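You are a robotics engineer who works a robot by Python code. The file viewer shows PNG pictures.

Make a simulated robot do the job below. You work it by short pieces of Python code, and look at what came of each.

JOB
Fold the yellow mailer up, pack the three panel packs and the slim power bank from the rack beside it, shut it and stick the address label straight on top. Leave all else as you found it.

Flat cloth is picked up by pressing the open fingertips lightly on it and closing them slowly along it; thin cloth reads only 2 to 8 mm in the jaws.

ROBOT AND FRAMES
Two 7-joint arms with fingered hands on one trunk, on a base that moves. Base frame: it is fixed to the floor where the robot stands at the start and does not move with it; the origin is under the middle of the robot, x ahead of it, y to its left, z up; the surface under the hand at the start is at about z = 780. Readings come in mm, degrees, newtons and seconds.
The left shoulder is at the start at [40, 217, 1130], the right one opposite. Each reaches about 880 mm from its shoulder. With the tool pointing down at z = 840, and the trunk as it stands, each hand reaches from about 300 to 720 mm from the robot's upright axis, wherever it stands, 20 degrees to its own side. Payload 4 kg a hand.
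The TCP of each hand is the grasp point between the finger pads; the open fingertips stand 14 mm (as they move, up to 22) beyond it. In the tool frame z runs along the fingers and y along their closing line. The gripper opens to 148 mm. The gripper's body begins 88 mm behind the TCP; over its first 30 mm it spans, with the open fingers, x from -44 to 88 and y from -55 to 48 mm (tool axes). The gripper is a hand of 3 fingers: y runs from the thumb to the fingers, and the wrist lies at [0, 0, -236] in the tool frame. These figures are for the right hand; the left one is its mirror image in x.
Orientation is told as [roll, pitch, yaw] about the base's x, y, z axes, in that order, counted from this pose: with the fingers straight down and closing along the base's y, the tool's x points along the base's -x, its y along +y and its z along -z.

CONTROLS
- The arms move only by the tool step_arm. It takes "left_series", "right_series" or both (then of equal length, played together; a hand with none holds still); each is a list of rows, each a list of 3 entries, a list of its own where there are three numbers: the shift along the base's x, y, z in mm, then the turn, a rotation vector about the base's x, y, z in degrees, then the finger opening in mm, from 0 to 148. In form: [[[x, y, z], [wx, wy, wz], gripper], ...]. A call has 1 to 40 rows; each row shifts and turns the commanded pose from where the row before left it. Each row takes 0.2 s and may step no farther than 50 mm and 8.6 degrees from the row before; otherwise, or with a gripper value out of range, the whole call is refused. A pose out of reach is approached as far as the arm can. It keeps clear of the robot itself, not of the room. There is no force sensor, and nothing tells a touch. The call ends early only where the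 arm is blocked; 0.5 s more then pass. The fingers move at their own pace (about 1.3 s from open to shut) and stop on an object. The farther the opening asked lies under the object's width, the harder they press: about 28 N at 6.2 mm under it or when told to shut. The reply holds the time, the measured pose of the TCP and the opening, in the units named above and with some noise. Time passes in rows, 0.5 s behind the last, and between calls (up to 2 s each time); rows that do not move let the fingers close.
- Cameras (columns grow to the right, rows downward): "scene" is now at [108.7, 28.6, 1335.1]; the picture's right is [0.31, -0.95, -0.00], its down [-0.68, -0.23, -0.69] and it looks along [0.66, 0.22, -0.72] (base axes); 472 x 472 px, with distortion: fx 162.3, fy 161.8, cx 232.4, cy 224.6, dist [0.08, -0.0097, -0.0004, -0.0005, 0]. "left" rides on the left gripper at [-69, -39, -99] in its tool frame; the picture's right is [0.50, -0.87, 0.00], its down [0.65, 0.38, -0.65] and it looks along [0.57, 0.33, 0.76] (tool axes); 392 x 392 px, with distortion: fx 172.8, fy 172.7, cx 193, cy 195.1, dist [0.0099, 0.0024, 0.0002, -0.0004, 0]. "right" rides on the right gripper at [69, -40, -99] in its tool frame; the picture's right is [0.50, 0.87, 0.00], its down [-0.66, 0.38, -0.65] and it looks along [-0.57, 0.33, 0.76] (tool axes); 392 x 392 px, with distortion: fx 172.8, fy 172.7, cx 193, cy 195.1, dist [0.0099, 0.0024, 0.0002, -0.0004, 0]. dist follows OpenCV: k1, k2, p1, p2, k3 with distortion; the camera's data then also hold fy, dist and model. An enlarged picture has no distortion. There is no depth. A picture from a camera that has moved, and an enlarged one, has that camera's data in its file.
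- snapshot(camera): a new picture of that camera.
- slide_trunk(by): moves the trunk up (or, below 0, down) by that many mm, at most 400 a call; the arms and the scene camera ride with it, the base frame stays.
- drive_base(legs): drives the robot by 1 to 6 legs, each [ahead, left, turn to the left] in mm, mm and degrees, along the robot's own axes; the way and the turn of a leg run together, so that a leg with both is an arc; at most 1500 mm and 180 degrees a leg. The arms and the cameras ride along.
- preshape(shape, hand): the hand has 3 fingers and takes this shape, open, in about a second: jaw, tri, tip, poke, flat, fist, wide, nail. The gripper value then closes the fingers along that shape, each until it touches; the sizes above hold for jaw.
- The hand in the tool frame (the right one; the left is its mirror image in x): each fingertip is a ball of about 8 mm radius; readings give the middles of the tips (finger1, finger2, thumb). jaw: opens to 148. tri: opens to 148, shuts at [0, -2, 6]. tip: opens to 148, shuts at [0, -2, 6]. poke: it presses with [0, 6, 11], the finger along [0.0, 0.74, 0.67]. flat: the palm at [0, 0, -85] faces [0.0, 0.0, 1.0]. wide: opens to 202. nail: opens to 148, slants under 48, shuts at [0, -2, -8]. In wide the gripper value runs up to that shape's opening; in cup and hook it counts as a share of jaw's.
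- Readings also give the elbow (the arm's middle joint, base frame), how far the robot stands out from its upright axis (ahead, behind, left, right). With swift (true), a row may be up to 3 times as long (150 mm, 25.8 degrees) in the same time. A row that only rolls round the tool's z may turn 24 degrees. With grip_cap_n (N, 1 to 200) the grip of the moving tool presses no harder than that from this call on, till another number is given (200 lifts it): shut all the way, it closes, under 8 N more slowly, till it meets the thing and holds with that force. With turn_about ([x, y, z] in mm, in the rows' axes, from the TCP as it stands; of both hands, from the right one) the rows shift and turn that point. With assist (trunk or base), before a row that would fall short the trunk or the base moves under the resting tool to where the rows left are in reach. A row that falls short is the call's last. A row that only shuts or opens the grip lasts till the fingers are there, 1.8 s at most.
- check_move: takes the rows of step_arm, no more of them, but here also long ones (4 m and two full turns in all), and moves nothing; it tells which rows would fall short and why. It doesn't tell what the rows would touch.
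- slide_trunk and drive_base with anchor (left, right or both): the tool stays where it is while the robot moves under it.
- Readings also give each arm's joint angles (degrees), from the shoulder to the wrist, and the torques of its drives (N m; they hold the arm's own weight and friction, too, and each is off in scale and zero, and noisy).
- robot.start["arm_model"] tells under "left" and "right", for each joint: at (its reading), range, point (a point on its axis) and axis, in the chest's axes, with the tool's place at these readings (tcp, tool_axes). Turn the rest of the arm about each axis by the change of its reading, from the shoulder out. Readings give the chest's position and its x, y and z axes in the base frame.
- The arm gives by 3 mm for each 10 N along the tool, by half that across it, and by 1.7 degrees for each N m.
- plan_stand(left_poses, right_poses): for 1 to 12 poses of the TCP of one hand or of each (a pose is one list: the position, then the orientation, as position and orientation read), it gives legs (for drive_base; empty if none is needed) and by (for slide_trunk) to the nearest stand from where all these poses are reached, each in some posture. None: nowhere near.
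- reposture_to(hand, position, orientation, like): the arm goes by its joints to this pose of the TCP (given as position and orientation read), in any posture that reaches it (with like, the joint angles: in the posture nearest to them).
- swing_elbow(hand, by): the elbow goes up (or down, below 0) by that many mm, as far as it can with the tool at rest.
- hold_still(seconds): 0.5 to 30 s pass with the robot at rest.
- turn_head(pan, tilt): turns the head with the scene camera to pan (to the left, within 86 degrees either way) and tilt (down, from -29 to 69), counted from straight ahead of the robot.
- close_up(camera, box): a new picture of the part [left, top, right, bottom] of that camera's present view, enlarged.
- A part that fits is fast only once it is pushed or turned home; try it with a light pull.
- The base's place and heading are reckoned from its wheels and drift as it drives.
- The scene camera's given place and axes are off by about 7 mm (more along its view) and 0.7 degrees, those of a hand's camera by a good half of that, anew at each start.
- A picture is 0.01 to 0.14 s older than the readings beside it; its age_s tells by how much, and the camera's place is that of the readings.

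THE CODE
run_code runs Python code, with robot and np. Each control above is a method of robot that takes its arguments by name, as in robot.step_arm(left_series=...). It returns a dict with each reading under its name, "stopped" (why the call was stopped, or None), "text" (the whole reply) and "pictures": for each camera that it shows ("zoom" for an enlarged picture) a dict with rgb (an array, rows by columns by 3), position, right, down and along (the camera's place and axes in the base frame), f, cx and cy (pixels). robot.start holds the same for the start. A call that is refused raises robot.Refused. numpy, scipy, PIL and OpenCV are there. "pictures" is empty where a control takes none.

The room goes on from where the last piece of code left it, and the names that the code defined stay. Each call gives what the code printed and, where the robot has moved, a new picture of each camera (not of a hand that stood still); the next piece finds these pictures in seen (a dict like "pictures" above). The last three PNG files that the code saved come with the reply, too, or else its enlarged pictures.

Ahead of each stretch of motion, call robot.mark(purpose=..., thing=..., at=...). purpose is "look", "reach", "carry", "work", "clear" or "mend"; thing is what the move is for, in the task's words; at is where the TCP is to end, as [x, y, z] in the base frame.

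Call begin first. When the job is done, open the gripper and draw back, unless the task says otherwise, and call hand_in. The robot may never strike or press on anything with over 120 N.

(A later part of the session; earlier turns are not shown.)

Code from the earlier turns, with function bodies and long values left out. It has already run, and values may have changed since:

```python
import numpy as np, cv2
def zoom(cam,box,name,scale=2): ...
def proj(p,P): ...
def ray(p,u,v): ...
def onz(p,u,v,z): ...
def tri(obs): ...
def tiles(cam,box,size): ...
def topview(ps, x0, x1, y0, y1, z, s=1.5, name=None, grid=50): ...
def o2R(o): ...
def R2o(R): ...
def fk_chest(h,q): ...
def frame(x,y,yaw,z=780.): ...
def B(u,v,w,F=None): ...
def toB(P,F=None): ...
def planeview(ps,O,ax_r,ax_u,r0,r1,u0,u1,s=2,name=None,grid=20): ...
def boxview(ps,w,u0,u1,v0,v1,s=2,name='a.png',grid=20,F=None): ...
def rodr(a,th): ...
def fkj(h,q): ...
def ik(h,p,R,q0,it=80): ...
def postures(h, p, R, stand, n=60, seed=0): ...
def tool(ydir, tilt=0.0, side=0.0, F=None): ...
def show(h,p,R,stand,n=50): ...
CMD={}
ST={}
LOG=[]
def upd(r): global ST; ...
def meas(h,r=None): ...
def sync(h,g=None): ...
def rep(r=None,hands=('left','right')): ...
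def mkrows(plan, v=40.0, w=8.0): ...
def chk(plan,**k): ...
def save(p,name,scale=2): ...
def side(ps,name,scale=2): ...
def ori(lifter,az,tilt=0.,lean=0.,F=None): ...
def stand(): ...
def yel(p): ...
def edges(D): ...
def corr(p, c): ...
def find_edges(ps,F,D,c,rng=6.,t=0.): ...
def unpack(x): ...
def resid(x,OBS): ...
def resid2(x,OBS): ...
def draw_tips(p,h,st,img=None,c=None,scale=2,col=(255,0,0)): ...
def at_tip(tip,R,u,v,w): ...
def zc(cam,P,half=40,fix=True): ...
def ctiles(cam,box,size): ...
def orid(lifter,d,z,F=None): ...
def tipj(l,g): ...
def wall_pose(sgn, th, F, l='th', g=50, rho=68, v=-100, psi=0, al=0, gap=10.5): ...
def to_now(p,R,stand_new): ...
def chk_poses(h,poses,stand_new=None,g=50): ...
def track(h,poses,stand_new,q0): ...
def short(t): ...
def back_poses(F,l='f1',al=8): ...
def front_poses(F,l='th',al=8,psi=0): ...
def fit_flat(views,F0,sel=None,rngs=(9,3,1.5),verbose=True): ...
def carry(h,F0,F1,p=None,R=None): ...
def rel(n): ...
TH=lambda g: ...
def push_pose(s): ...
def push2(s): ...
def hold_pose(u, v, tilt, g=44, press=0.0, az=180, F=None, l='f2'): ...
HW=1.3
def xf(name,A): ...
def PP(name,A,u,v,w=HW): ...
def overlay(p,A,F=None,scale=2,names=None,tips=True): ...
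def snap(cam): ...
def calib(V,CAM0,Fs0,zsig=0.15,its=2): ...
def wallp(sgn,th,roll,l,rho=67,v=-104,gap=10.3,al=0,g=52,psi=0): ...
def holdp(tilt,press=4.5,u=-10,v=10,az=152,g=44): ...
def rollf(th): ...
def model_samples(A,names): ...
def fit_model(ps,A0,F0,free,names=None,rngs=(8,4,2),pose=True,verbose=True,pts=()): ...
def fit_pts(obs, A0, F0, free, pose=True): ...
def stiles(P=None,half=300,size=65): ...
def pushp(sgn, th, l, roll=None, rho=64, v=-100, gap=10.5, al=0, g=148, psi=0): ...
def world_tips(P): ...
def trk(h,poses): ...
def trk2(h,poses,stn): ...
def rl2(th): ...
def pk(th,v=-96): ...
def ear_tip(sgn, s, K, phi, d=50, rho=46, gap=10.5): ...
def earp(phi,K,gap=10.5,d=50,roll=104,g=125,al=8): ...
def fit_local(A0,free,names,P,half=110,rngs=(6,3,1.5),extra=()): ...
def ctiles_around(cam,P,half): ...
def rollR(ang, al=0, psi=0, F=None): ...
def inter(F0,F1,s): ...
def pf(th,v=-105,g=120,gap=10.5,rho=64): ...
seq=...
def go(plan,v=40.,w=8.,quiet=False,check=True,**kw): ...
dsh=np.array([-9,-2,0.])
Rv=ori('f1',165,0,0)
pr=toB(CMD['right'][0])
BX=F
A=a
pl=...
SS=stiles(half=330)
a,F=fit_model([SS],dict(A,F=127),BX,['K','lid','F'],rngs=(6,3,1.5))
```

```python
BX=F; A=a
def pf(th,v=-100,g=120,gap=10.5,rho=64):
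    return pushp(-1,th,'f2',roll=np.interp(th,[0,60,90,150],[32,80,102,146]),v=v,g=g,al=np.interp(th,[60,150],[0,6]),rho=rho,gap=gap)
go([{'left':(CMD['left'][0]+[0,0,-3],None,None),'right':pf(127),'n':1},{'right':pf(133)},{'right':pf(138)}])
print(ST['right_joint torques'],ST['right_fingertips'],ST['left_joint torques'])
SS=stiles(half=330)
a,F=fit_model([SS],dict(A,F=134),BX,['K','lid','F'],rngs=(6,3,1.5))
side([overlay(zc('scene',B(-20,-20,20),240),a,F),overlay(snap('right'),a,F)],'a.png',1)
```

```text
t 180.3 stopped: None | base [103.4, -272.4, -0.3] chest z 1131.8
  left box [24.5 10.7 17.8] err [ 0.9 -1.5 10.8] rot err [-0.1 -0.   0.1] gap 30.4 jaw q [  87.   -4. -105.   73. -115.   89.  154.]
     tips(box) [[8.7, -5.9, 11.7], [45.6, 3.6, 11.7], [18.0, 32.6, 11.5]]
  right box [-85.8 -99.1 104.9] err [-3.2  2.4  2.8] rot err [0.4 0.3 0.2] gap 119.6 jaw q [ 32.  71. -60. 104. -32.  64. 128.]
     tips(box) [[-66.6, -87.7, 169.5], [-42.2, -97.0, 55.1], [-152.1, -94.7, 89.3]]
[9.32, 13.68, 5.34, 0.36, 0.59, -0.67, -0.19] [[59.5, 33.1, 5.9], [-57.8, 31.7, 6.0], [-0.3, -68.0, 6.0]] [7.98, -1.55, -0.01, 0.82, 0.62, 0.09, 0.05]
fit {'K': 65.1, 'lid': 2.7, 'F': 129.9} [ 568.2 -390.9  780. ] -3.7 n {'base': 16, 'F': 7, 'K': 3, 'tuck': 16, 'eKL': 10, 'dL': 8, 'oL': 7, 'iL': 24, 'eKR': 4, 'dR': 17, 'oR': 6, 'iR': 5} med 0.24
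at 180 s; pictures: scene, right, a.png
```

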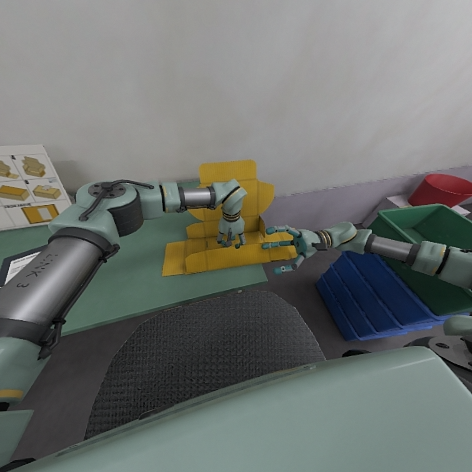

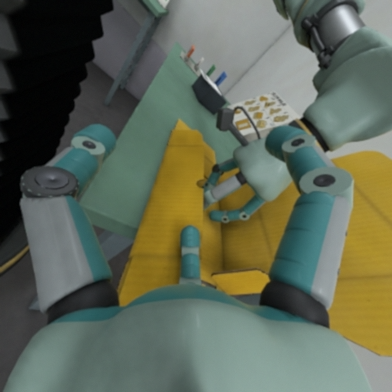

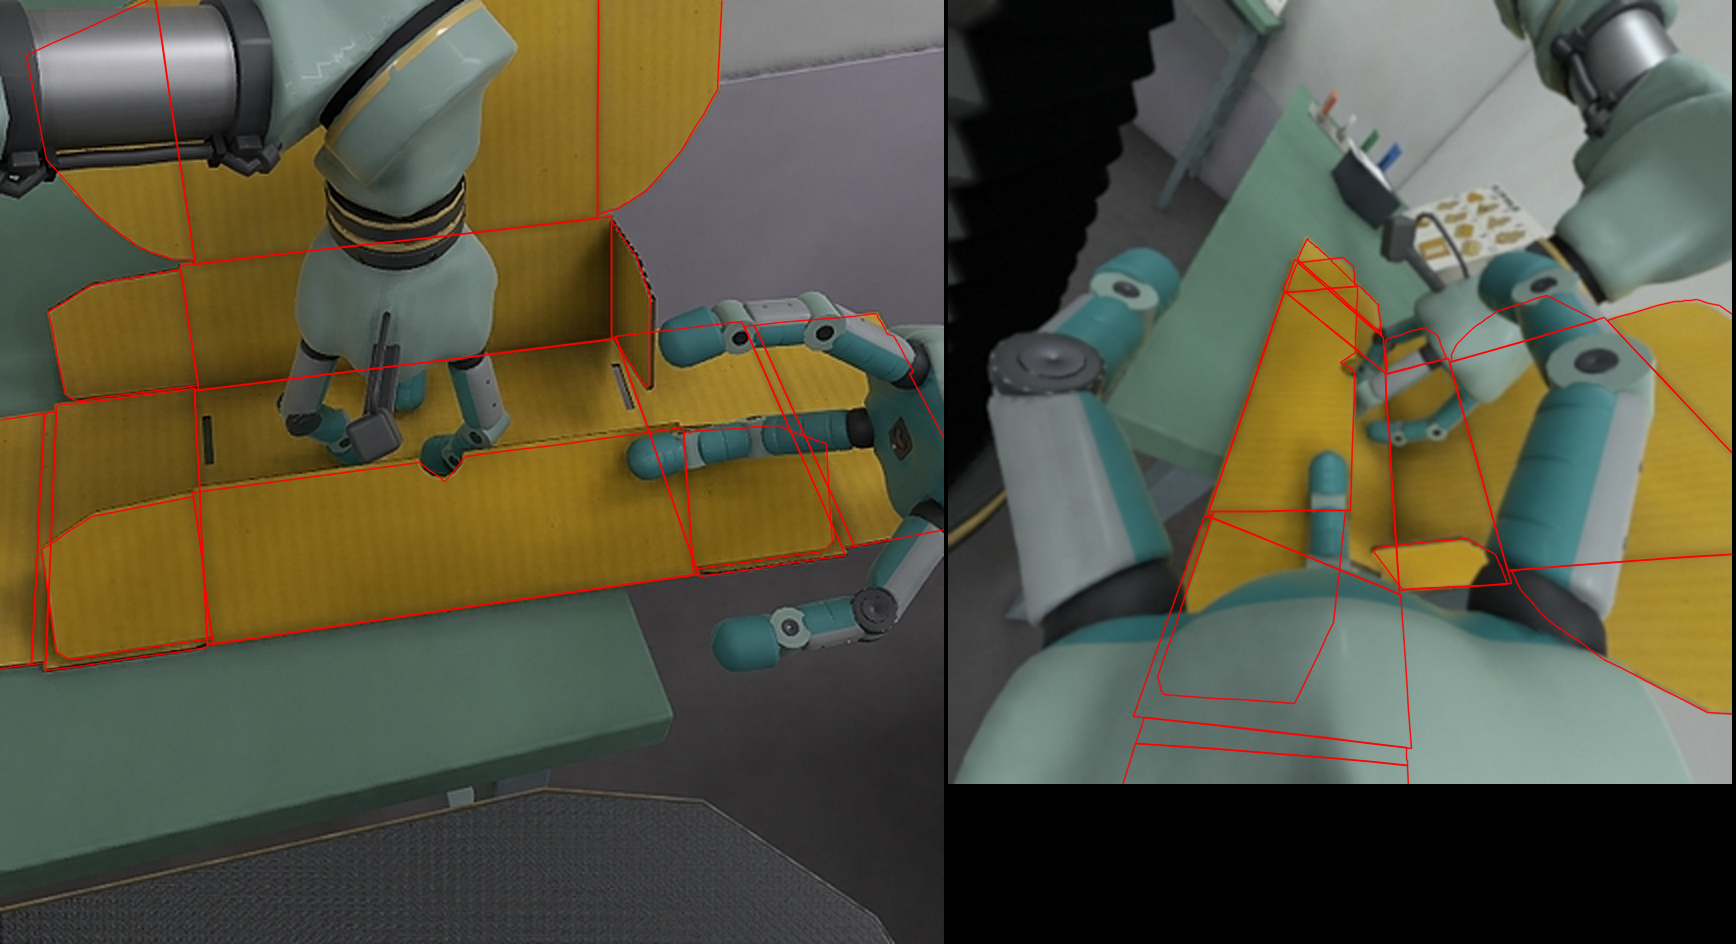

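```python
def tipang(sgn,l=1):
    p,R=meas('right'); t=toB(p+R@np.array(ST['right_fingertips'][l])); d=np.array([sgn*(t[0]-sgn*76.8),t[2]-HW]); r=np.linalg.norm(d)
    return np.degrees(np.arctan2(d[1],d[0])+np.arcsin(10.5/r)),r
print(tipang(-1))
go([{'right':pf(145),'n':2}])
print(tipang(-1),ST['right_joint torques'],ST['right_fingertips'],ST['left_joint torques'])
a=dict(A,F=138)
side([overlay(zc('scene',B(-20,-20,20),200),a,F),overlay(snap('right'),a,F)],'a.png',1)
```

```text
(np.float64(132.16781604406685), np.float64(63.96801658143202))
t 181.3 stopped: None | base [103.4, -272.4, -0.3] chest z 1130.5
  left box [23.4 11.  17.9] err [-0.1 -1.3 10.9] rot err [-0.3 -0.2 -0. ] gap 29.5 jaw q [  87.   -4. -105.   73. -115.   89.  154.]
     tips(box) [[7.0, -5.2, 12.3], [45.3, 4.9, 12.3], [17.0, 32.8, 11.5]]
  right box [-75.8 -99.9 104.4] err [-3.8  0.8  3.7] rot err [ 0.1  0.3 -0.1] gap 118.7 jaw q [ 34.  70. -62. 103. -33.  64. 134.]
     tips(box) [[-50.7, -87.9, 166.8], [-38.7, -97.6, 53.4], [-143.2, -94.7, 94.7]]
(np.float64(135.48983442552714), np.float64(64.55320319982928)) [9.44, 13.88, 5.38, -1.28, 0.13, -1.88, -0.28] [[59.5, 33.1, 5.9], [-54.9, 30.2, 7.2], [-0.3, -68.0, 6.0]] [7.58, -1.08, 0.05, 1.2, 0.82, 0.63, 0.08]
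at 181 s; pictures: scene, right, a.png
```

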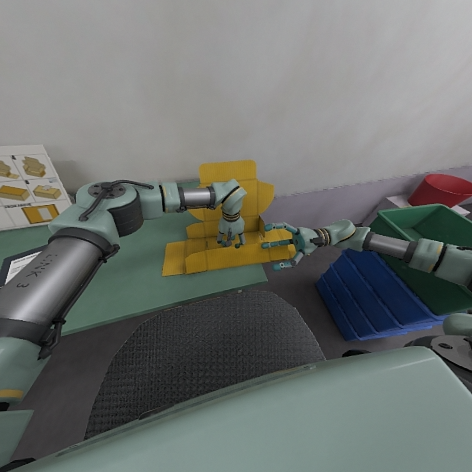

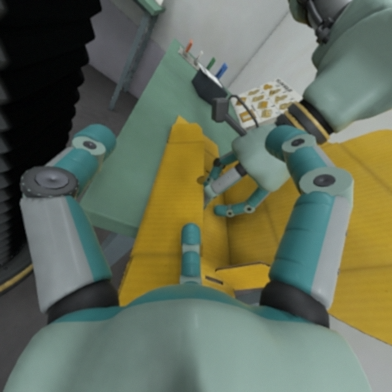

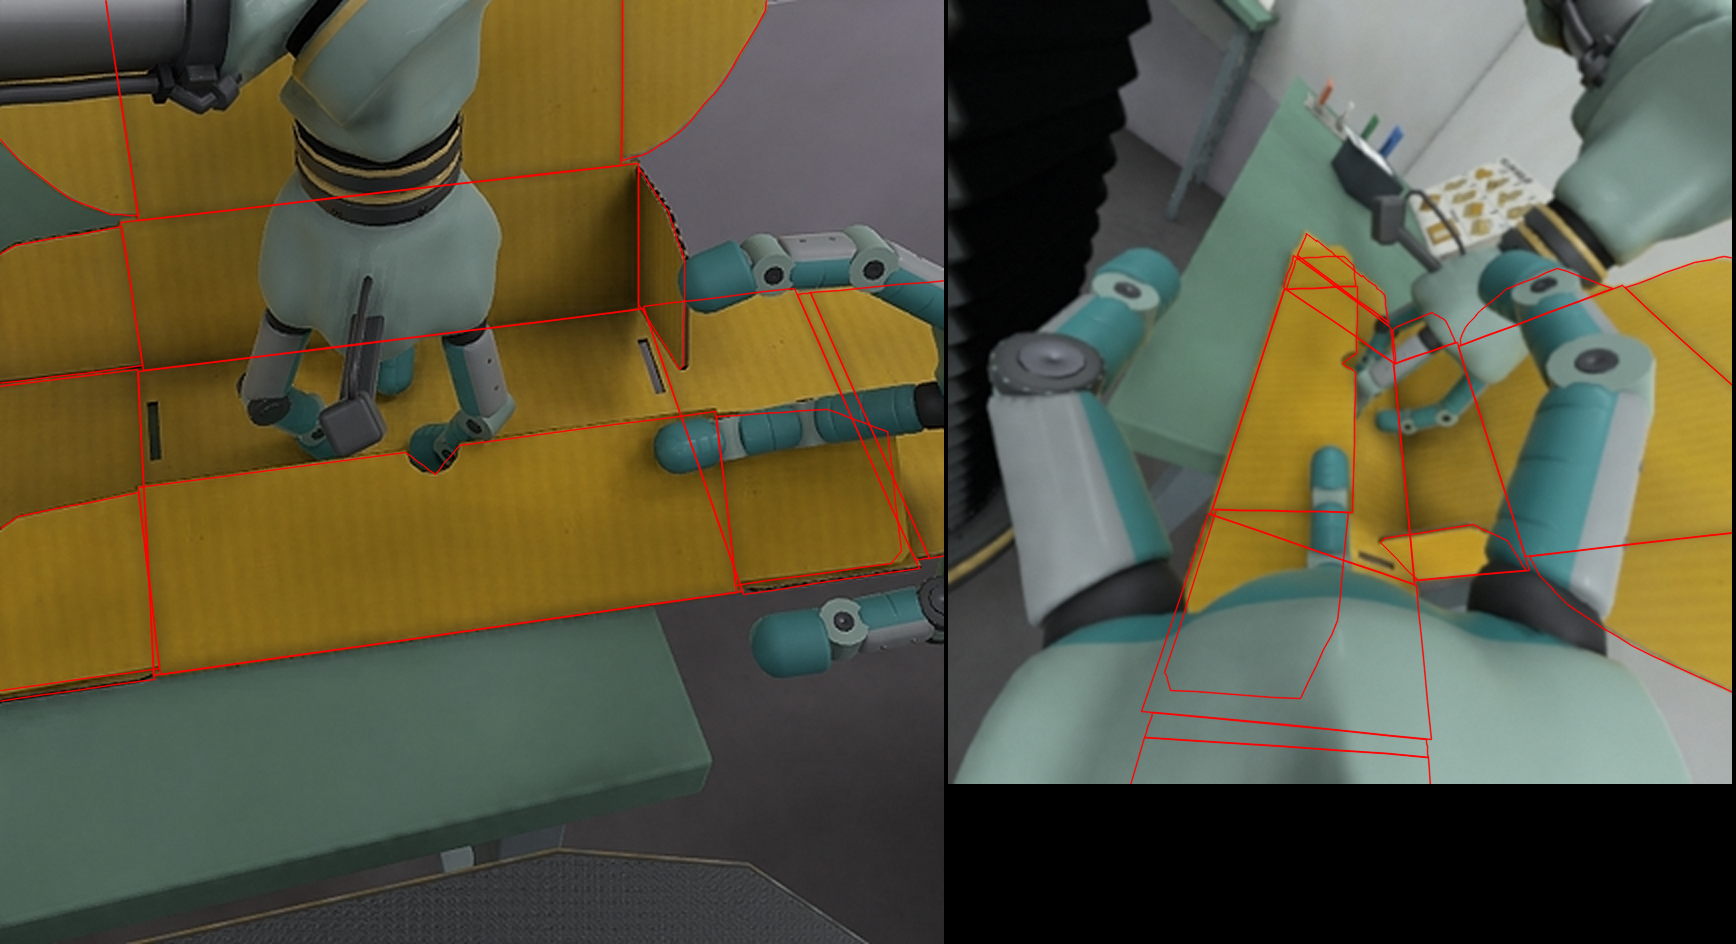

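```python
go([{'right':pf(141),'n':1}],quiet=True)
upd(robot.hold_still(seconds=20)); print(tipang(-1),ST['right_joint torques'])
def earF(phi,K,gap=10.5,d=50,roll=104,g=120,al=8):
    r=np.radians(roll); R=orid('f2',[-np.sin(r),0,-np.cos(r)],[0,1,-np.tan(np.radians(al))])
    return (B(*ear_tip(-1,-1,K,phi,d=d,gap=gap))-R@tipj('f2',g),R,float(g))
robot.mark(purpose='reach',thing='front right ear',at=earF(0,64,gap=15)[0].tolist())
go([{'right':pf(th)} for th in (133,123,112,101,90,80)]+[{'right':earF(0,66,gap=13,d=15,roll=96,al=4)},{'right':earF(0,64,gap=15,roll=100,al=6)}])
SS=stiles(half=330)
for f0 in (66,74):
    a,F=fit_model([SS],dict(A,F=f0),BX,['K','lid','F'],rngs=(8,3,1.5))
side([overlay(zc('scene',B(-20,-20,20),240),a,F),overlay(snap('right'),a,F)],'a.png',1)
```

```text
(np.float64(137.11381057041854), np.float64(63.81080320398464)) [9.14, 14.11, 5.82, -0.8, 0.39, -1.21, -0.31]
t 205.1 stopped: None | base [103.5, -272.4, -0.3] chest z 1131.0
  left box [23.  11.3 17.5] err [-0.5 -0.9 10.5] rot err [-0.3 -0.3 -0.1] gap 31.6 jaw q [  87.   -4. -105.   74. -115.   89.  154.]
     tips(box) [[6.3, -4.7, 12.3], [45.0, 6.0, 12.2], [16.8, 33.5, 11.8]]
  right box [-176.8 -172.9   49.9] err [0.6 0.  1.5] rot err [-0.  -0.1  0.3] gap 119.6 jaw q [  8.  80. -54. 102. -30.  74.  66.]
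     tips(box) [[-201.4, -160.5, 112.5], [-109.4, -167.7, 37.6], [-220.2, -172.7, -2.8]]
fit {'K': 65.1, 'lid': 2.7, 'F': 66.5} [ 568.3 -391.1  780. ] -3.6 n {'base': 26, 'K': 2, 'tuck': 16, 'eFL': 3, 'eKL': 10, 'dL': 9, 'oL': 6, 'iL': 24, 'eKR': 5, 'dR': 17, 'oR': 10, 'iR': 24} med 0.22
fit {'K': 65.1, 'lid': 2.7, 'F': 68.6} [ 568.3 -391.1  780. ] -3.6 n {'base': 26, 'K': 2, 'tuck': 16, 'eFL': 2, 'eKL': 10, 'dL': 9, 'oL': 6, 'iL': 24, 'eKR': 5, 'dR': 17, 'oR': 10, 'iR': 24} med 0.27
at 205 s; pictures: scene, right, a.png
```

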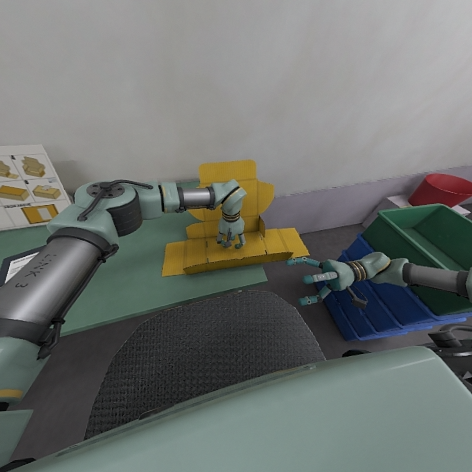

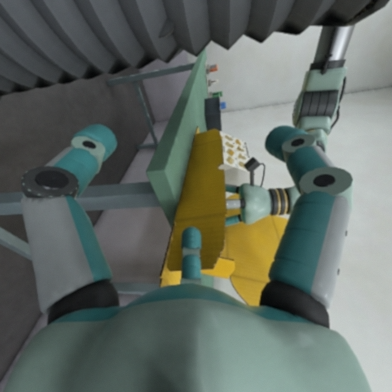

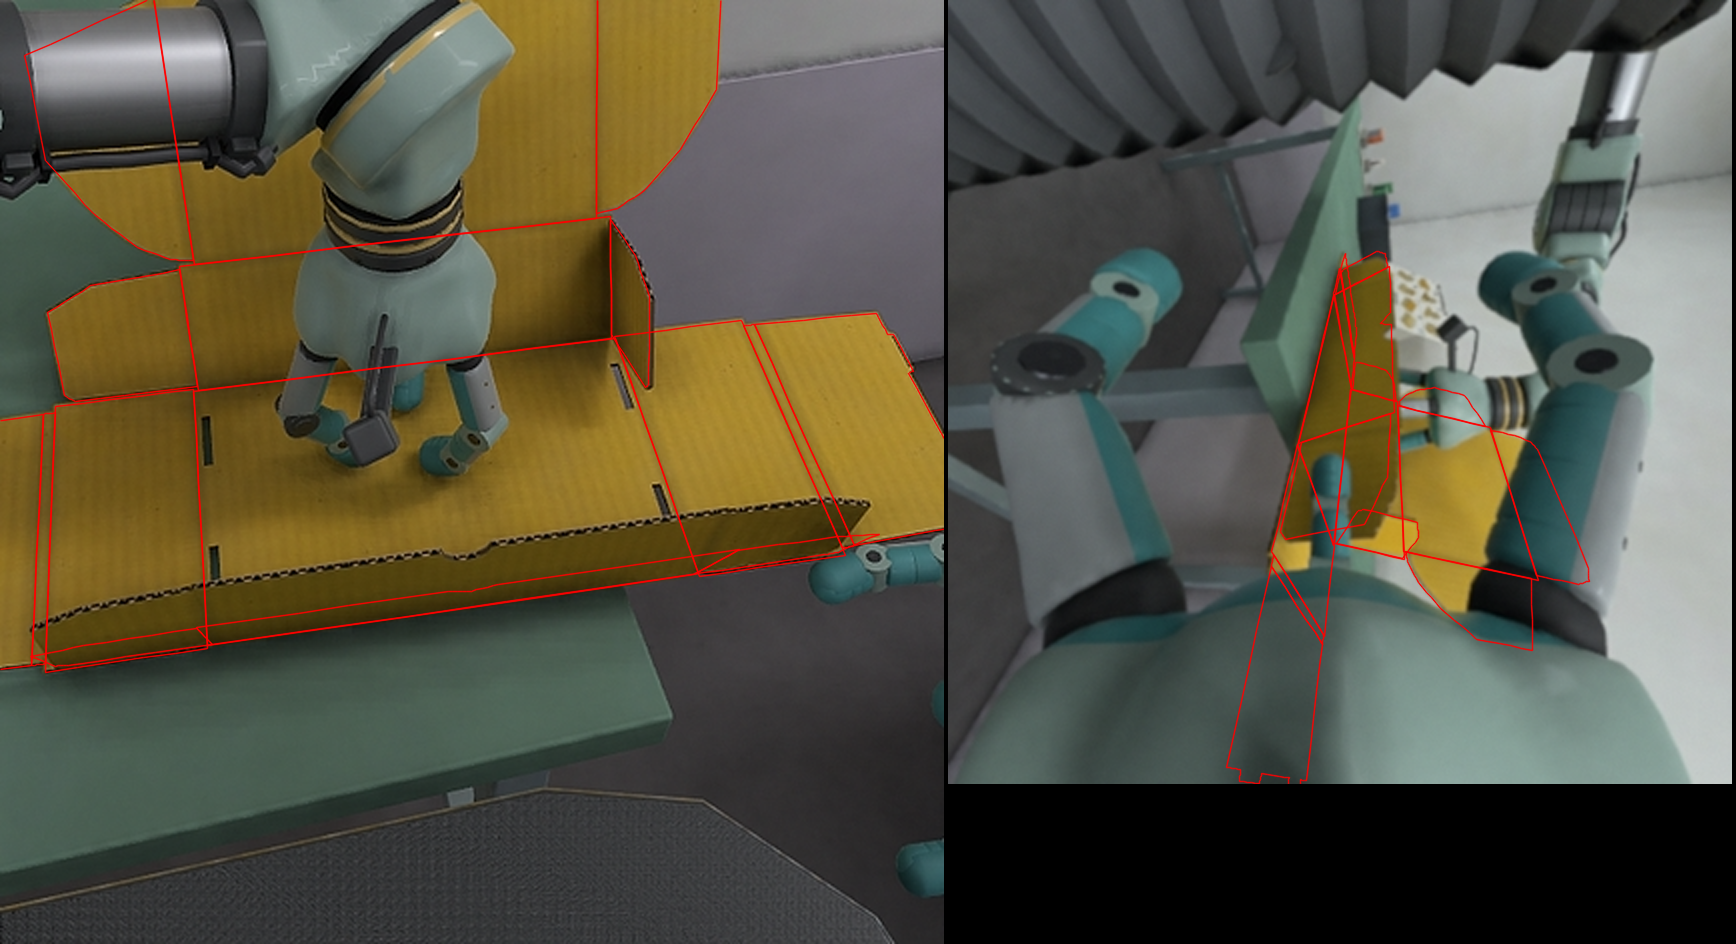

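```python
import inspect
A['F']=80
ps=[snap(c) for c in ('scene','left','right')]
side([overlay(p,A,F) for p in ps],'a.png',1)
```

```text
at 205 s; pictures: none, as the robot has not moved
```

View a.png

```text
The path a.png is not an absolute path, it should start with `/`. Maybe you meant /a.png?
```

```python
import os
print(os.getcwd())
side([overlay(p,A,F) for p in ps],'b.png',1)
print(os.listdir('.')[:30])
```

```text
/workdir/runs/start0
['now.json', '.link', '.new', 'a.png', '.mark', 'c.png', '.shown', 'printed.txt', 'pics', 'b.png']
at 205 s; pictures: none, as the robot has not moved
```

View /workdir/runs/start0/b.png

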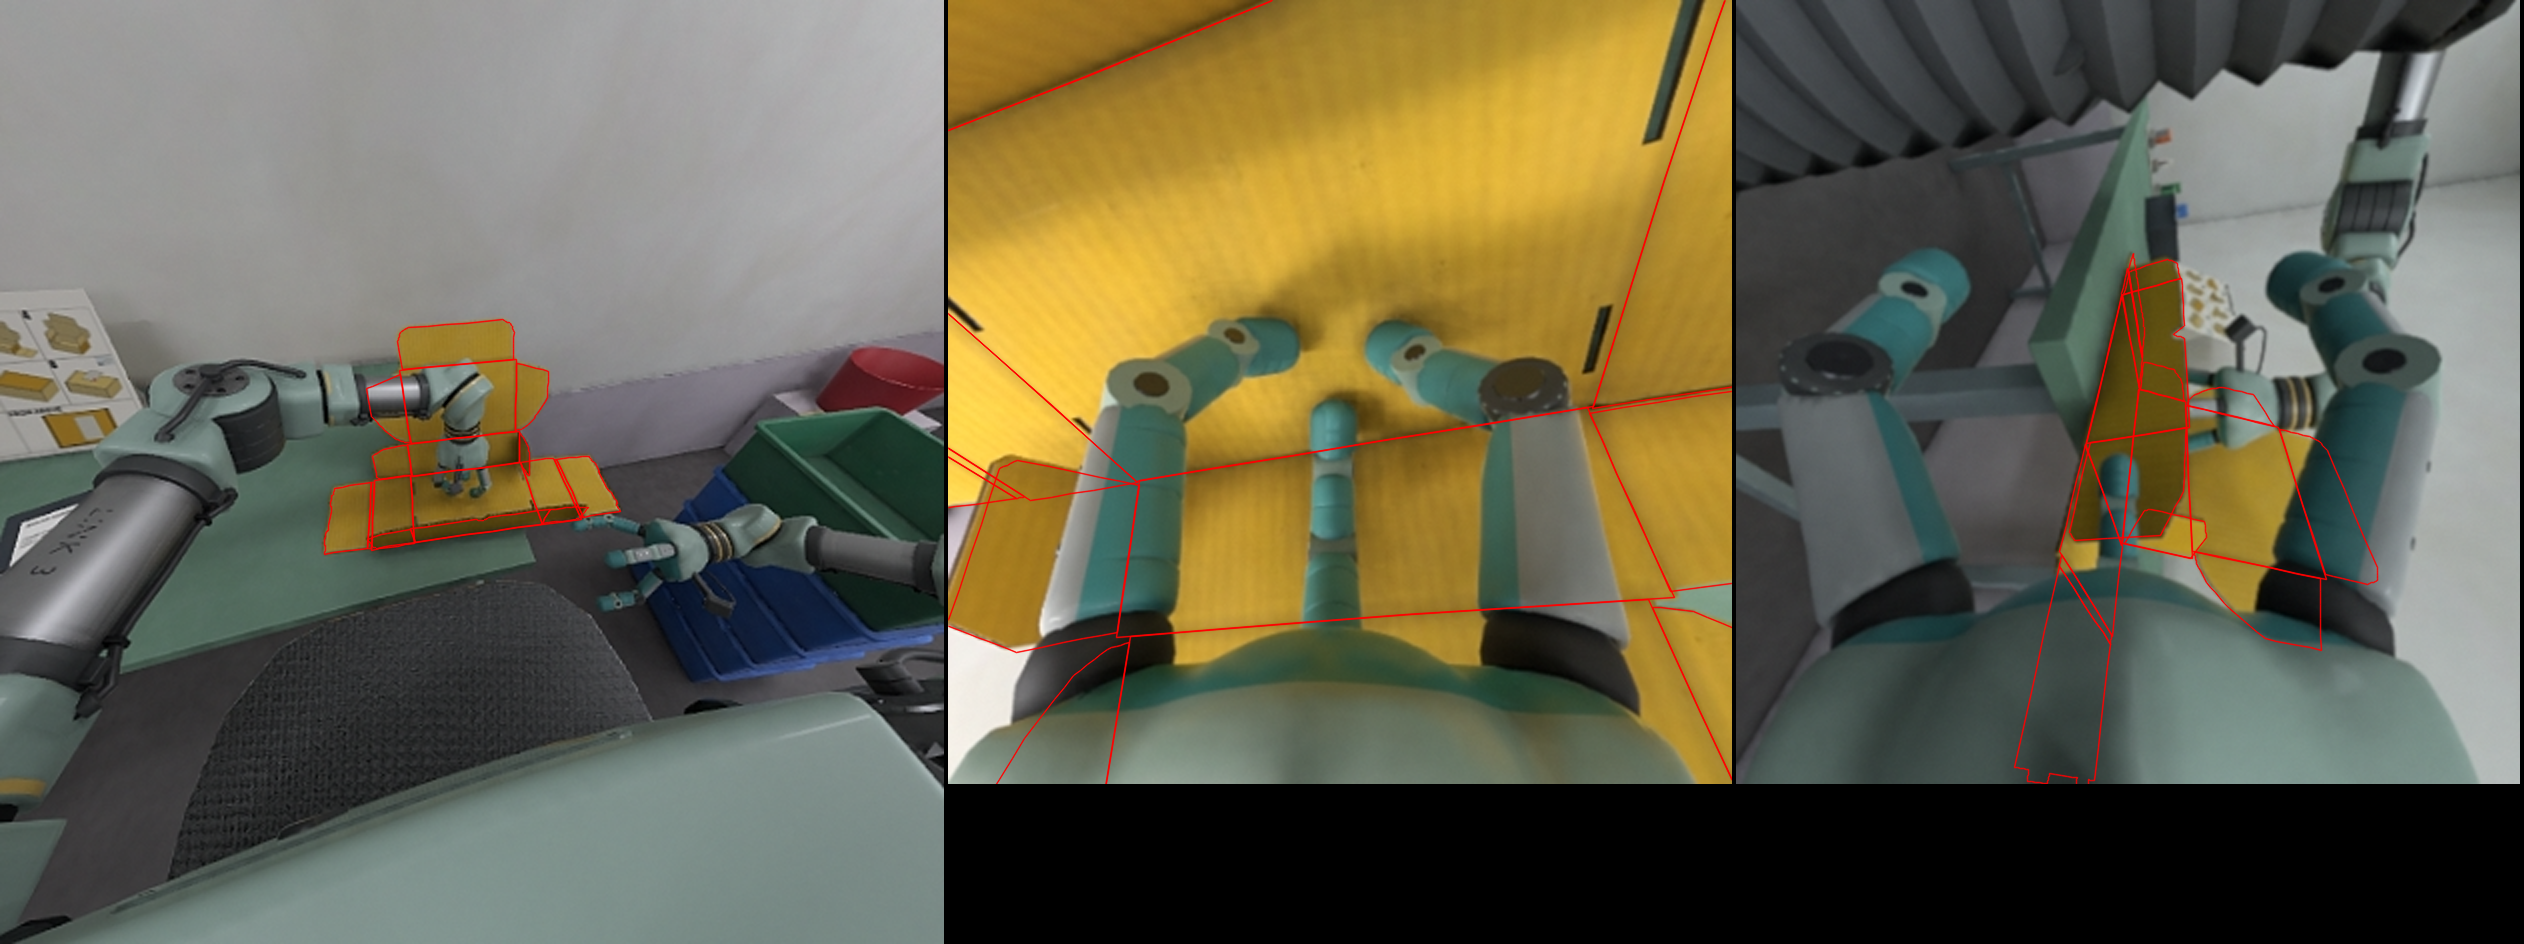

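```python
S=stiles(half=330); Rt=ctiles('right',[140,110,260,300],60)
for a0 in (70,76,82):
    A['F']=a0
    a,F_=fit_model([S,Rt],A,F,['F'],names=['F','eFL','eFR'],rngs=(6,3,2),pose=False)
z1=zc('right',B(-90,-150,50),90); z2=zc('scene',B(-90,-100,50),130)
side([overlay(z1,a,F),overlay(z2,a,F)],'v1.png',1)
print(z1['rgb'].shape)
```

```text
fit {'F': 80.7} [ 568.3 -391.1  780. ] -3.6 n {'F': 20, 'eFL': 16, 'eFR': 8} med 0.61
fit {'F': 81.0} [ 568.3 -391.1  780. ] -3.6 n {'F': 21, 'eFL': 16, 'eFR': 9} med 0.43
fit {'F': 82.1} [ 568.3 -391.1  780. ] -3.6 n {'F': 33, 'eFL': 17, 'eFR': 13} med 0.66
(392, 392, 3)
at 205 s; pictures: v1.png
```

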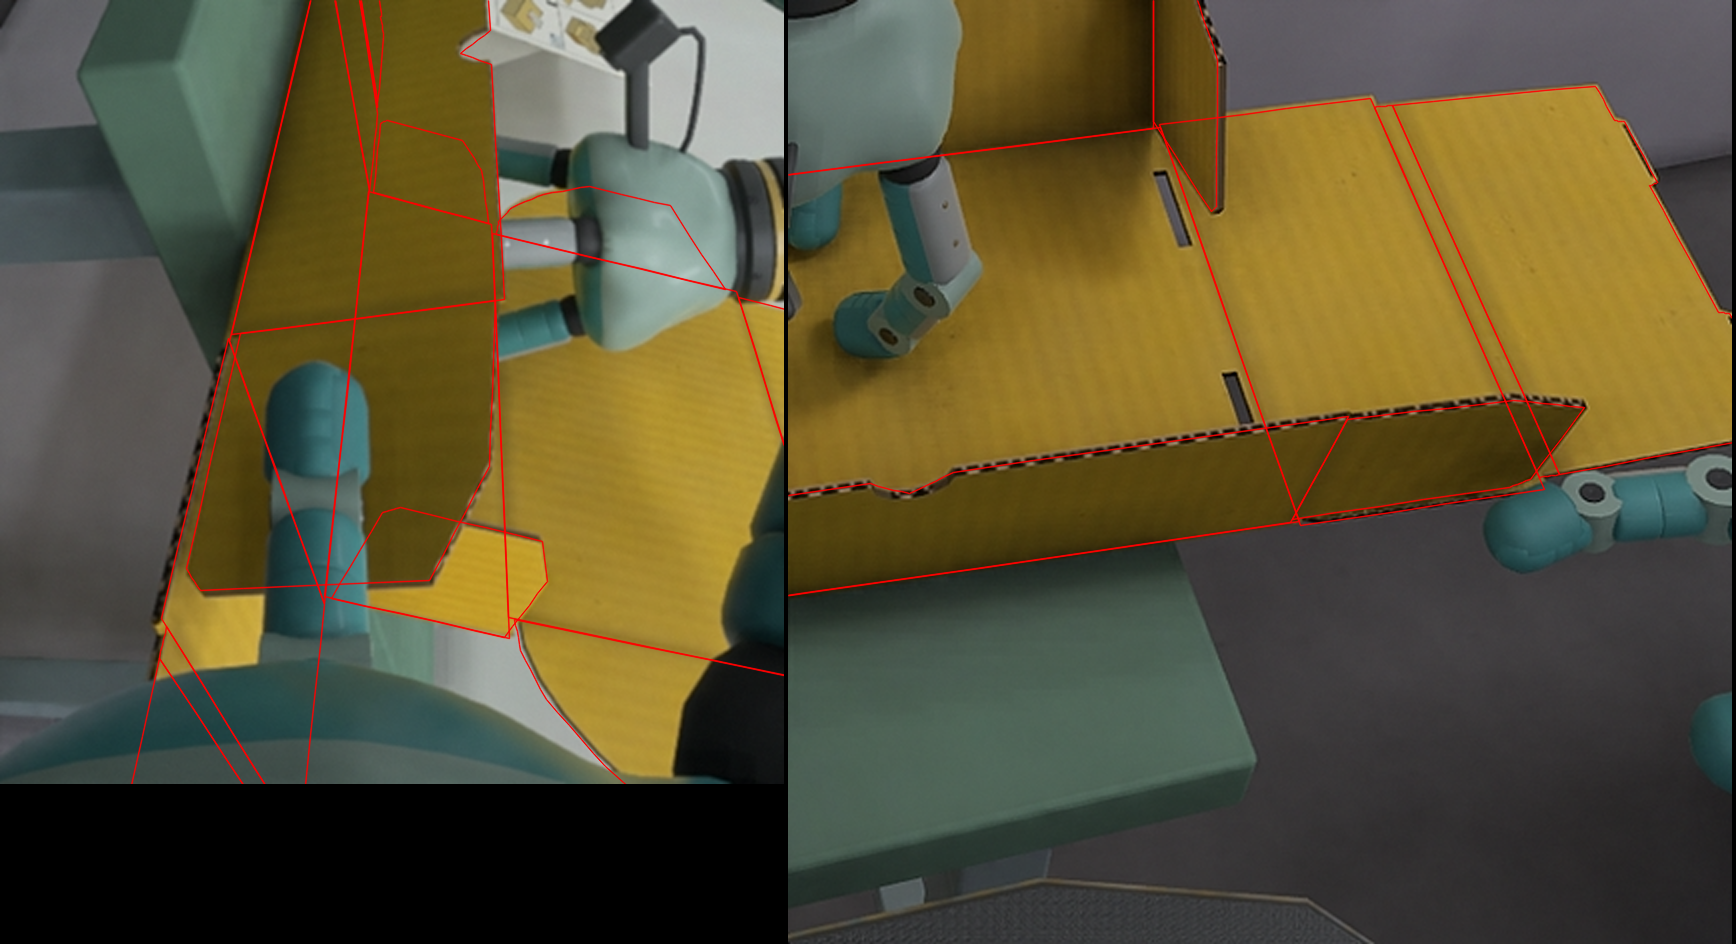

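```python
A['F']=82
pl=[{'right':earF(0,83,gap=10.5,roll=102,al=7)}]+[{'right':earF(ph,85,gap=10,d=49),'n':1} for ph in (8,18,30,42,54,66,78,90,100)]
for s in pl: 
    p,R,g=s['right']; print([np.round(toB(p+R@tipj(l,g))).tolist() for l in ('f1','f2','th')])
robot.mark(purpose='work',thing='front right ear of the mailer',at=pl[-1]['right'][0].tolist())
r=go(pl,v=25)
z1=zc('right',B(-60,-120,45),90); z2=zc('scene',B(-60,-100,50),130)
A['eFR']=100;A['F']=85
side([overlay(z1,A,F),overlay(z2,A,F)],'v2.png',1)
```

```text
[[-180.0, -159.0, 124.0], [-93.0, -168.0, 46.0], [-205.0, -173.0, 9.0]]
[[-169.0, -157.0, 128.0], [-84.0, -168.0, 47.0], [-197.0, -173.0, 14.0]]
[[-160.0, -157.0, 128.0], [-75.0, -168.0, 48.0], [-188.0, -172.0, 15.0]]
[[-150.0, -154.0, 129.0], [-65.0, -166.0, 49.0], [-178.0, -170.0, 16.0]]
[[-140.0, -150.0, 130.0], [-56.0, -161.0, 49.0], [-169.0, -166.0, 17.0]]
[[-132.0, -144.0, 131.0], [-47.0, -155.0, 50.0], [-160.0, -160.0, 18.0]]
[[-125.0, -136.0, 132.0], [-40.0, -147.0, 51.0], [-153.0, -152.0, 18.0]]
[[-120.0, -127.0, 132.0], [-35.0, -138.0, 51.0], [-148.0, -143.0, 19.0]]
[[-117.0, -117.0, 132.0], [-32.0, -128.0, 51.0], [-145.0, -133.0, 19.0]]
[[-116.0, -108.0, 132.0], [-31.0, -120.0, 51.0], [-144.0, -124.0, 19.0]]
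t 208.7 stopped: None | base [103.5, -272.4, -0.3] chest z 1131.0
  left box [24.4 11.7 17.2] err [ 0.9 -0.6 10.2] rot err [-0.3 -0.3 -0. ] gap 31.3 jaw q [  87.   -4. -105.   74. -115.   89.  154.]
     tips(box) [[8.8, -4.8, 10.6], [47.2, 5.8, 11.8], [18.1, 33.9, 11.5]]
  right box [ -98.5 -120.9   69. ] err [-1.5  2.3  0.5] rot err [ 0.1 -0.3 -0. ] gap 120.8 jaw q [ 22.  71. -53. 102. -38.  67.  92.]
     tips(box) [[-118.8, -106.1, 132.6], [-31.9, -117.1, 52.2], [-145.2, -121.6, 19.2]]
at 209 s; pictures: scene, right, v2.png
```

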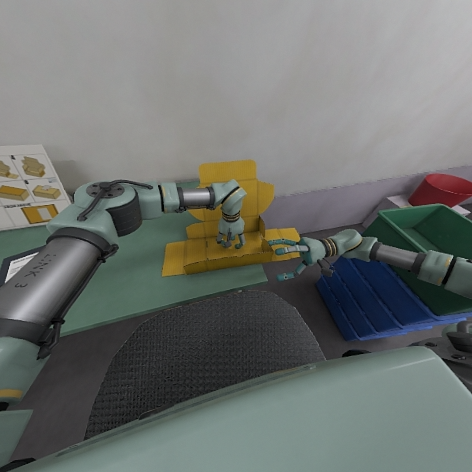

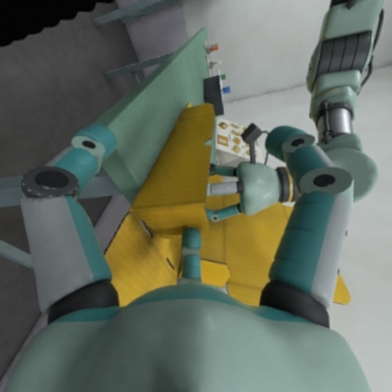

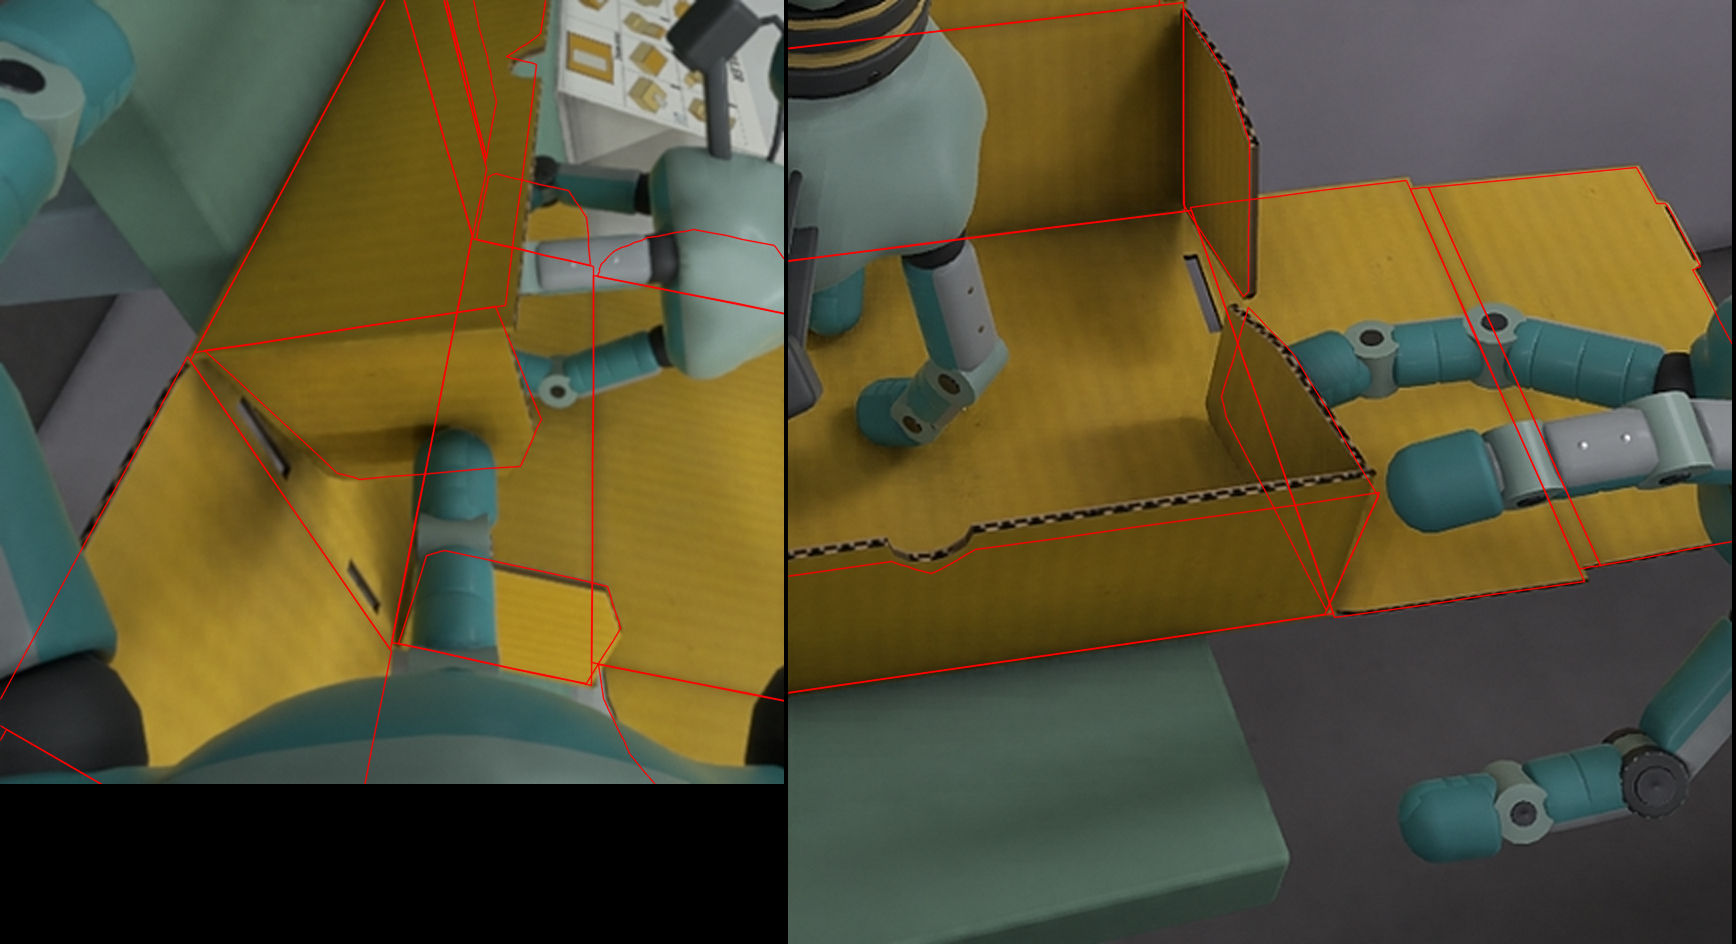

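```python
pl=[{'right':earF(ph,K,gap=9.5,d=48),'n':1} for ph,K in ((111,85),(122,84),(132,83),(141,82),(147,81))]
robot.mark(purpose='work',thing='front right ear of the mailer',at=pl[-1]['right'][0].tolist())
r=go(pl,v=25)
S=stiles(half=330)
A['eFR']=150;A['F']=81
a,F_=fit_model([S],A,F,['F','eFR','K','eKR'],rngs=(6,3,2),pose=True)
z1=zc('right',B(-60,-90,45),90); z2=zc('scene',B(-60,-80,50),130)
side([overlay(z1,a,F_),overlay(z2,a,F_)],'v3.png',1)
```

```text
t 210.3 stopped: None | base [103.5, -272.4, -0.3] chest z 1131.0
  left box [24.3 12.2 17.7] err [ 0.7 -0.1 10.7] rot err [-0.2 -0.4 -0. ] gap 28.2 jaw q [  87.   -4. -105.   74. -115.   89.  154.]
     tips(box) [[8.7, -4.3, 11.1], [47.1, 6.3, 12.3], [18.2, 33.8, 11.9]]
  right box [-119.8  -84.7   70.1] err [-3.5  2.1  1.1] rot err [ 0.1 -0.1 -0.2] gap 120.0 jaw q [ 20.  70. -53. 109. -37.  57.  97.]
     tips(box) [[-139.9, -69.8, 133.7], [-53.2, -81.1, 53.2], [-166.6, -85.4, 20.4]]
fit {'F': 81.0, 'eFR': 150.0, 'K': 65.4, 'eKR': 90.3} [ 568.3 -390.9  780. ] -3.6 n {'base': 25, 'K': 3, 'tuck': 16, 'eKL': 10, 'dL': 9, 'oL': 1, 'iL': 24, 'eKR': 6, 'dR': 17, 'oR': 4, 'iR': 14} med 0.24
at 210 s; pictures: scene, right, left, v3.png
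```

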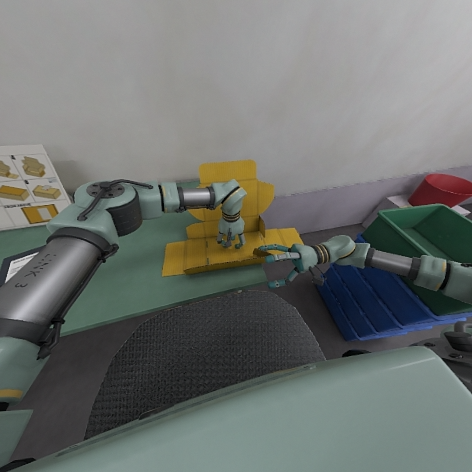

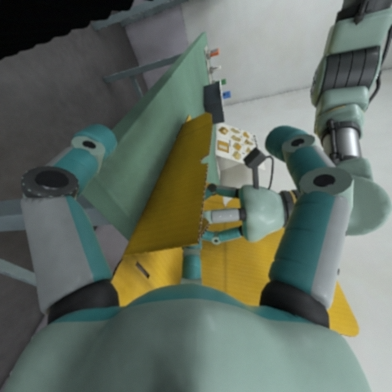

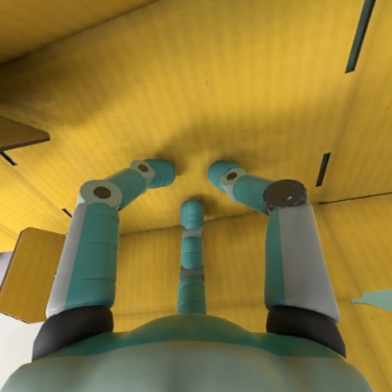

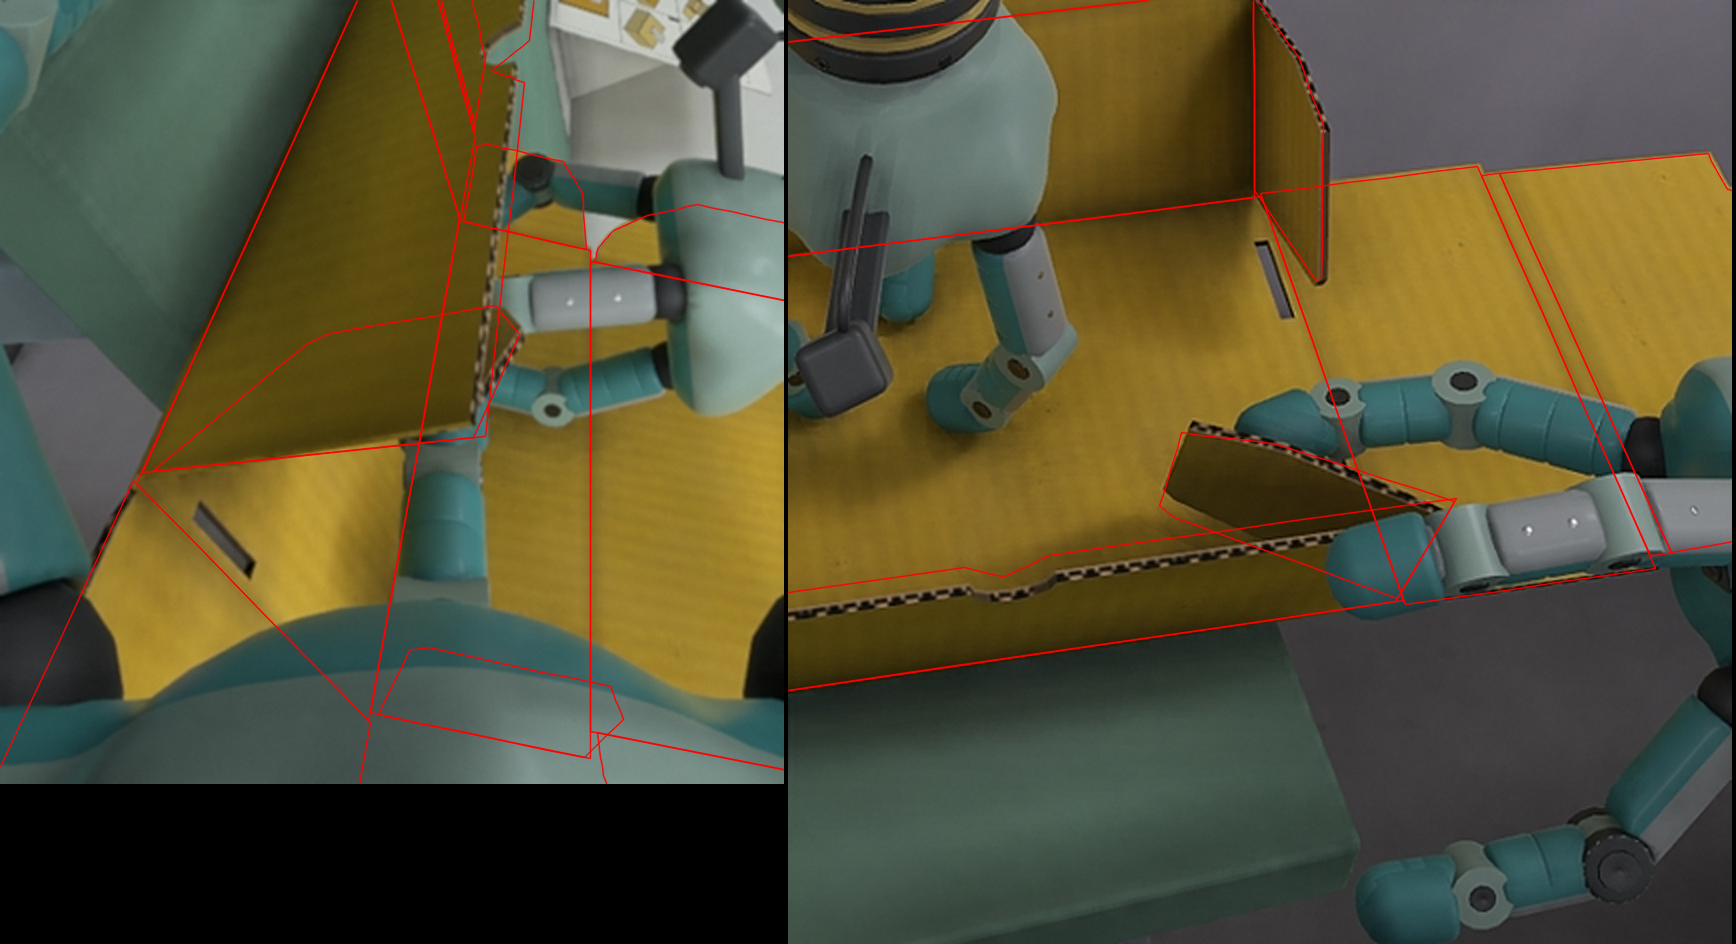

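```python
F=F_
a,_=fit_pts([(z2,202,212.5,'eFR',-134,-190.1),(z2,107,300,'F',-141,0),(z2,135,289,'F',-151.6,-11),(z1,237,214,'F',-151.6,-118.2)],A,F,['F','eFR'],pose=False)
print(ST['time_s'])
```

```text
pts {'F': 76.5, 'eFR': 145.6} [ 568.3 -390.9  780. ] -3.6 res [ 0.3  0.1  1.4 -1.3 -1.2 -0.3 -0.6 -1.9]
210.3
at 210 s; pictures: none, as the robot has not moved
```

```python
BX=F
def flapR(th,rho=115,u=-40,gap=10,psi=25,al=0,g=120):
    t=np.radians(th); tip=(u,-120.7-rho*np.cos(t)-gap*np.sin(t),HW+rho*np.sin(t)-gap*np.cos(t))
    return tipR(tip,psi,al,g)
def tipR(tip,psi=25,al=0,g=120,roll=90):
    r=np.radians(roll); R=orid('f2',[-np.sin(r),0,-np.cos(r)],[np.tan(np.radians(psi)),1,-np.tan(np.radians(al))])
    return (B(*tip)-R@tipj('f2',g),R,float(g))
pl1=[{'right':earF(153,78,gap=9.5,d=48),'n':2}]
pl2=[{'right':earF(ph,K,gap=gp,d=48),'n':1} for ph,K,gp in ((143,79,10),(128,80,11),(112,81,12),(96,82,15),(82,82,22))]+\
    [{'right':tipR((-70,-172,44),8,6,roll=100)},{'right':tipR((-98,-205,22),17,3,roll=95)},{'right':tipR((-101,-230,-12),25,0)},{'right':tipR((-85,-236,-22),25,0)},{'right':flapR(-5)}]
pl3=[{'right':flapR(t)} for t in (0,10,22,34,46,58,70,80,88)]
chk(pl1+pl2+pl3)
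for s in pl2+pl3: 
    p,R,g=s['right']; print([np.round(toB(p+R@tipj(l,g))).tolist() for l in ('f1','f2','th')],np.round(p-236*R[:,2]))
```

```text
25 rows: every row is in reach
right fingertips at the last pose, as now bent (base frame): [[430.0, -473.0, 956.0], [520.0, -522.0, 897.0], [430.0, -473.0, 838.0]]
[[-134.0, -75.0, 134.0], [-49.0, -86.0, 53.0], [-163.0, -90.0, 21.0]] [ 433. -706.  883.]
[[-126.0, -86.0, 135.0], [-41.0, -97.0, 54.0], [-154.0, -102.0, 22.0]] [ 441. -718.  884.]
[[-121.0, -100.0, 135.0], [-36.0, -111.0, 54.0], [-149.0, -116.0, 22.0]] [ 445. -733.  884.]
[[-119.0, -117.0, 135.0], [-34.0, -128.0, 54.0], [-148.0, -133.0, 21.0]] [ 445. -749.  884.]
[[-124.0, -135.0, 134.0], [-39.0, -147.0, 53.0], [-152.0, -151.0, 21.0]] [ 439. -768.  883.]
[[-159.0, -152.0, 118.0], [-70.0, -172.0, 44.0], [-180.0, -161.0, 2.0]] [ 374. -779.  860.]
[[-190.0, -173.0, 88.0], [-98.0, -205.0, 22.0], [-200.0, -176.0, -29.0]] [ 309. -791.  819.]
[[-193.0, -187.0, 47.0], [-101.0, -230.0, -12.0], [-193.0, -187.0, -71.0]] [ 278. -794.  768.]
[[-177.0, -193.0, 37.0], [-85.0, -236.0, -22.0], [-177.0, -193.0, -81.0]] [ 293. -801.  758.]
[[-132.0, -191.0, 40.0], [-40.0, -234.0, -19.0], [-132.0, -191.0, -78.0]] [ 338. -802.  761.]
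[[-132.0, -193.0, 50.0], [-40.0, -236.0, -9.0], [-132.0, -193.0, -68.0]] [ 338. -804.  771.]
[[-132.0, -193.0, 70.0], [-40.0, -236.0, 11.0], [-132.0, -193.0, -47.0]] [ 338. -804.  791.]
[[-132.0, -188.0, 94.0], [-40.0, -231.0, 35.0], [-132.0, -188.0, -24.0]] [ 338. -799.  815.]
[[-132.0, -179.0, 116.0], [-40.0, -222.0, 57.0], [-132.0, -179.0, -2.0]] [ 339. -789.  837.]
[[-132.0, -165.0, 136.0], [-40.0, -208.0, 77.0], [-132.0, -165.0, 18.0]] [ 340. -776.  857.]
[[-132.0, -147.0, 152.0], [-40.0, -190.0, 94.0], [-132.0, -147.0, 35.0]] [ 341. -758.  874.]
[[-132.0, -126.0, 165.0], [-40.0, -169.0, 106.0], [-132.0, -126.0, 47.0]] [ 342. -737.  886.]
[[-132.0, -107.0, 172.0], [-40.0, -151.0, 113.0], [-132.0, -107.0, 54.0]] [ 343. -719.  893.]
[[-132.0, -92.0, 175.0], [-40.0, -135.0, 116.0], [-132.0, -92.0, 57.0]] [ 344. -703.  896.]
at 210 s; pictures: scene
```

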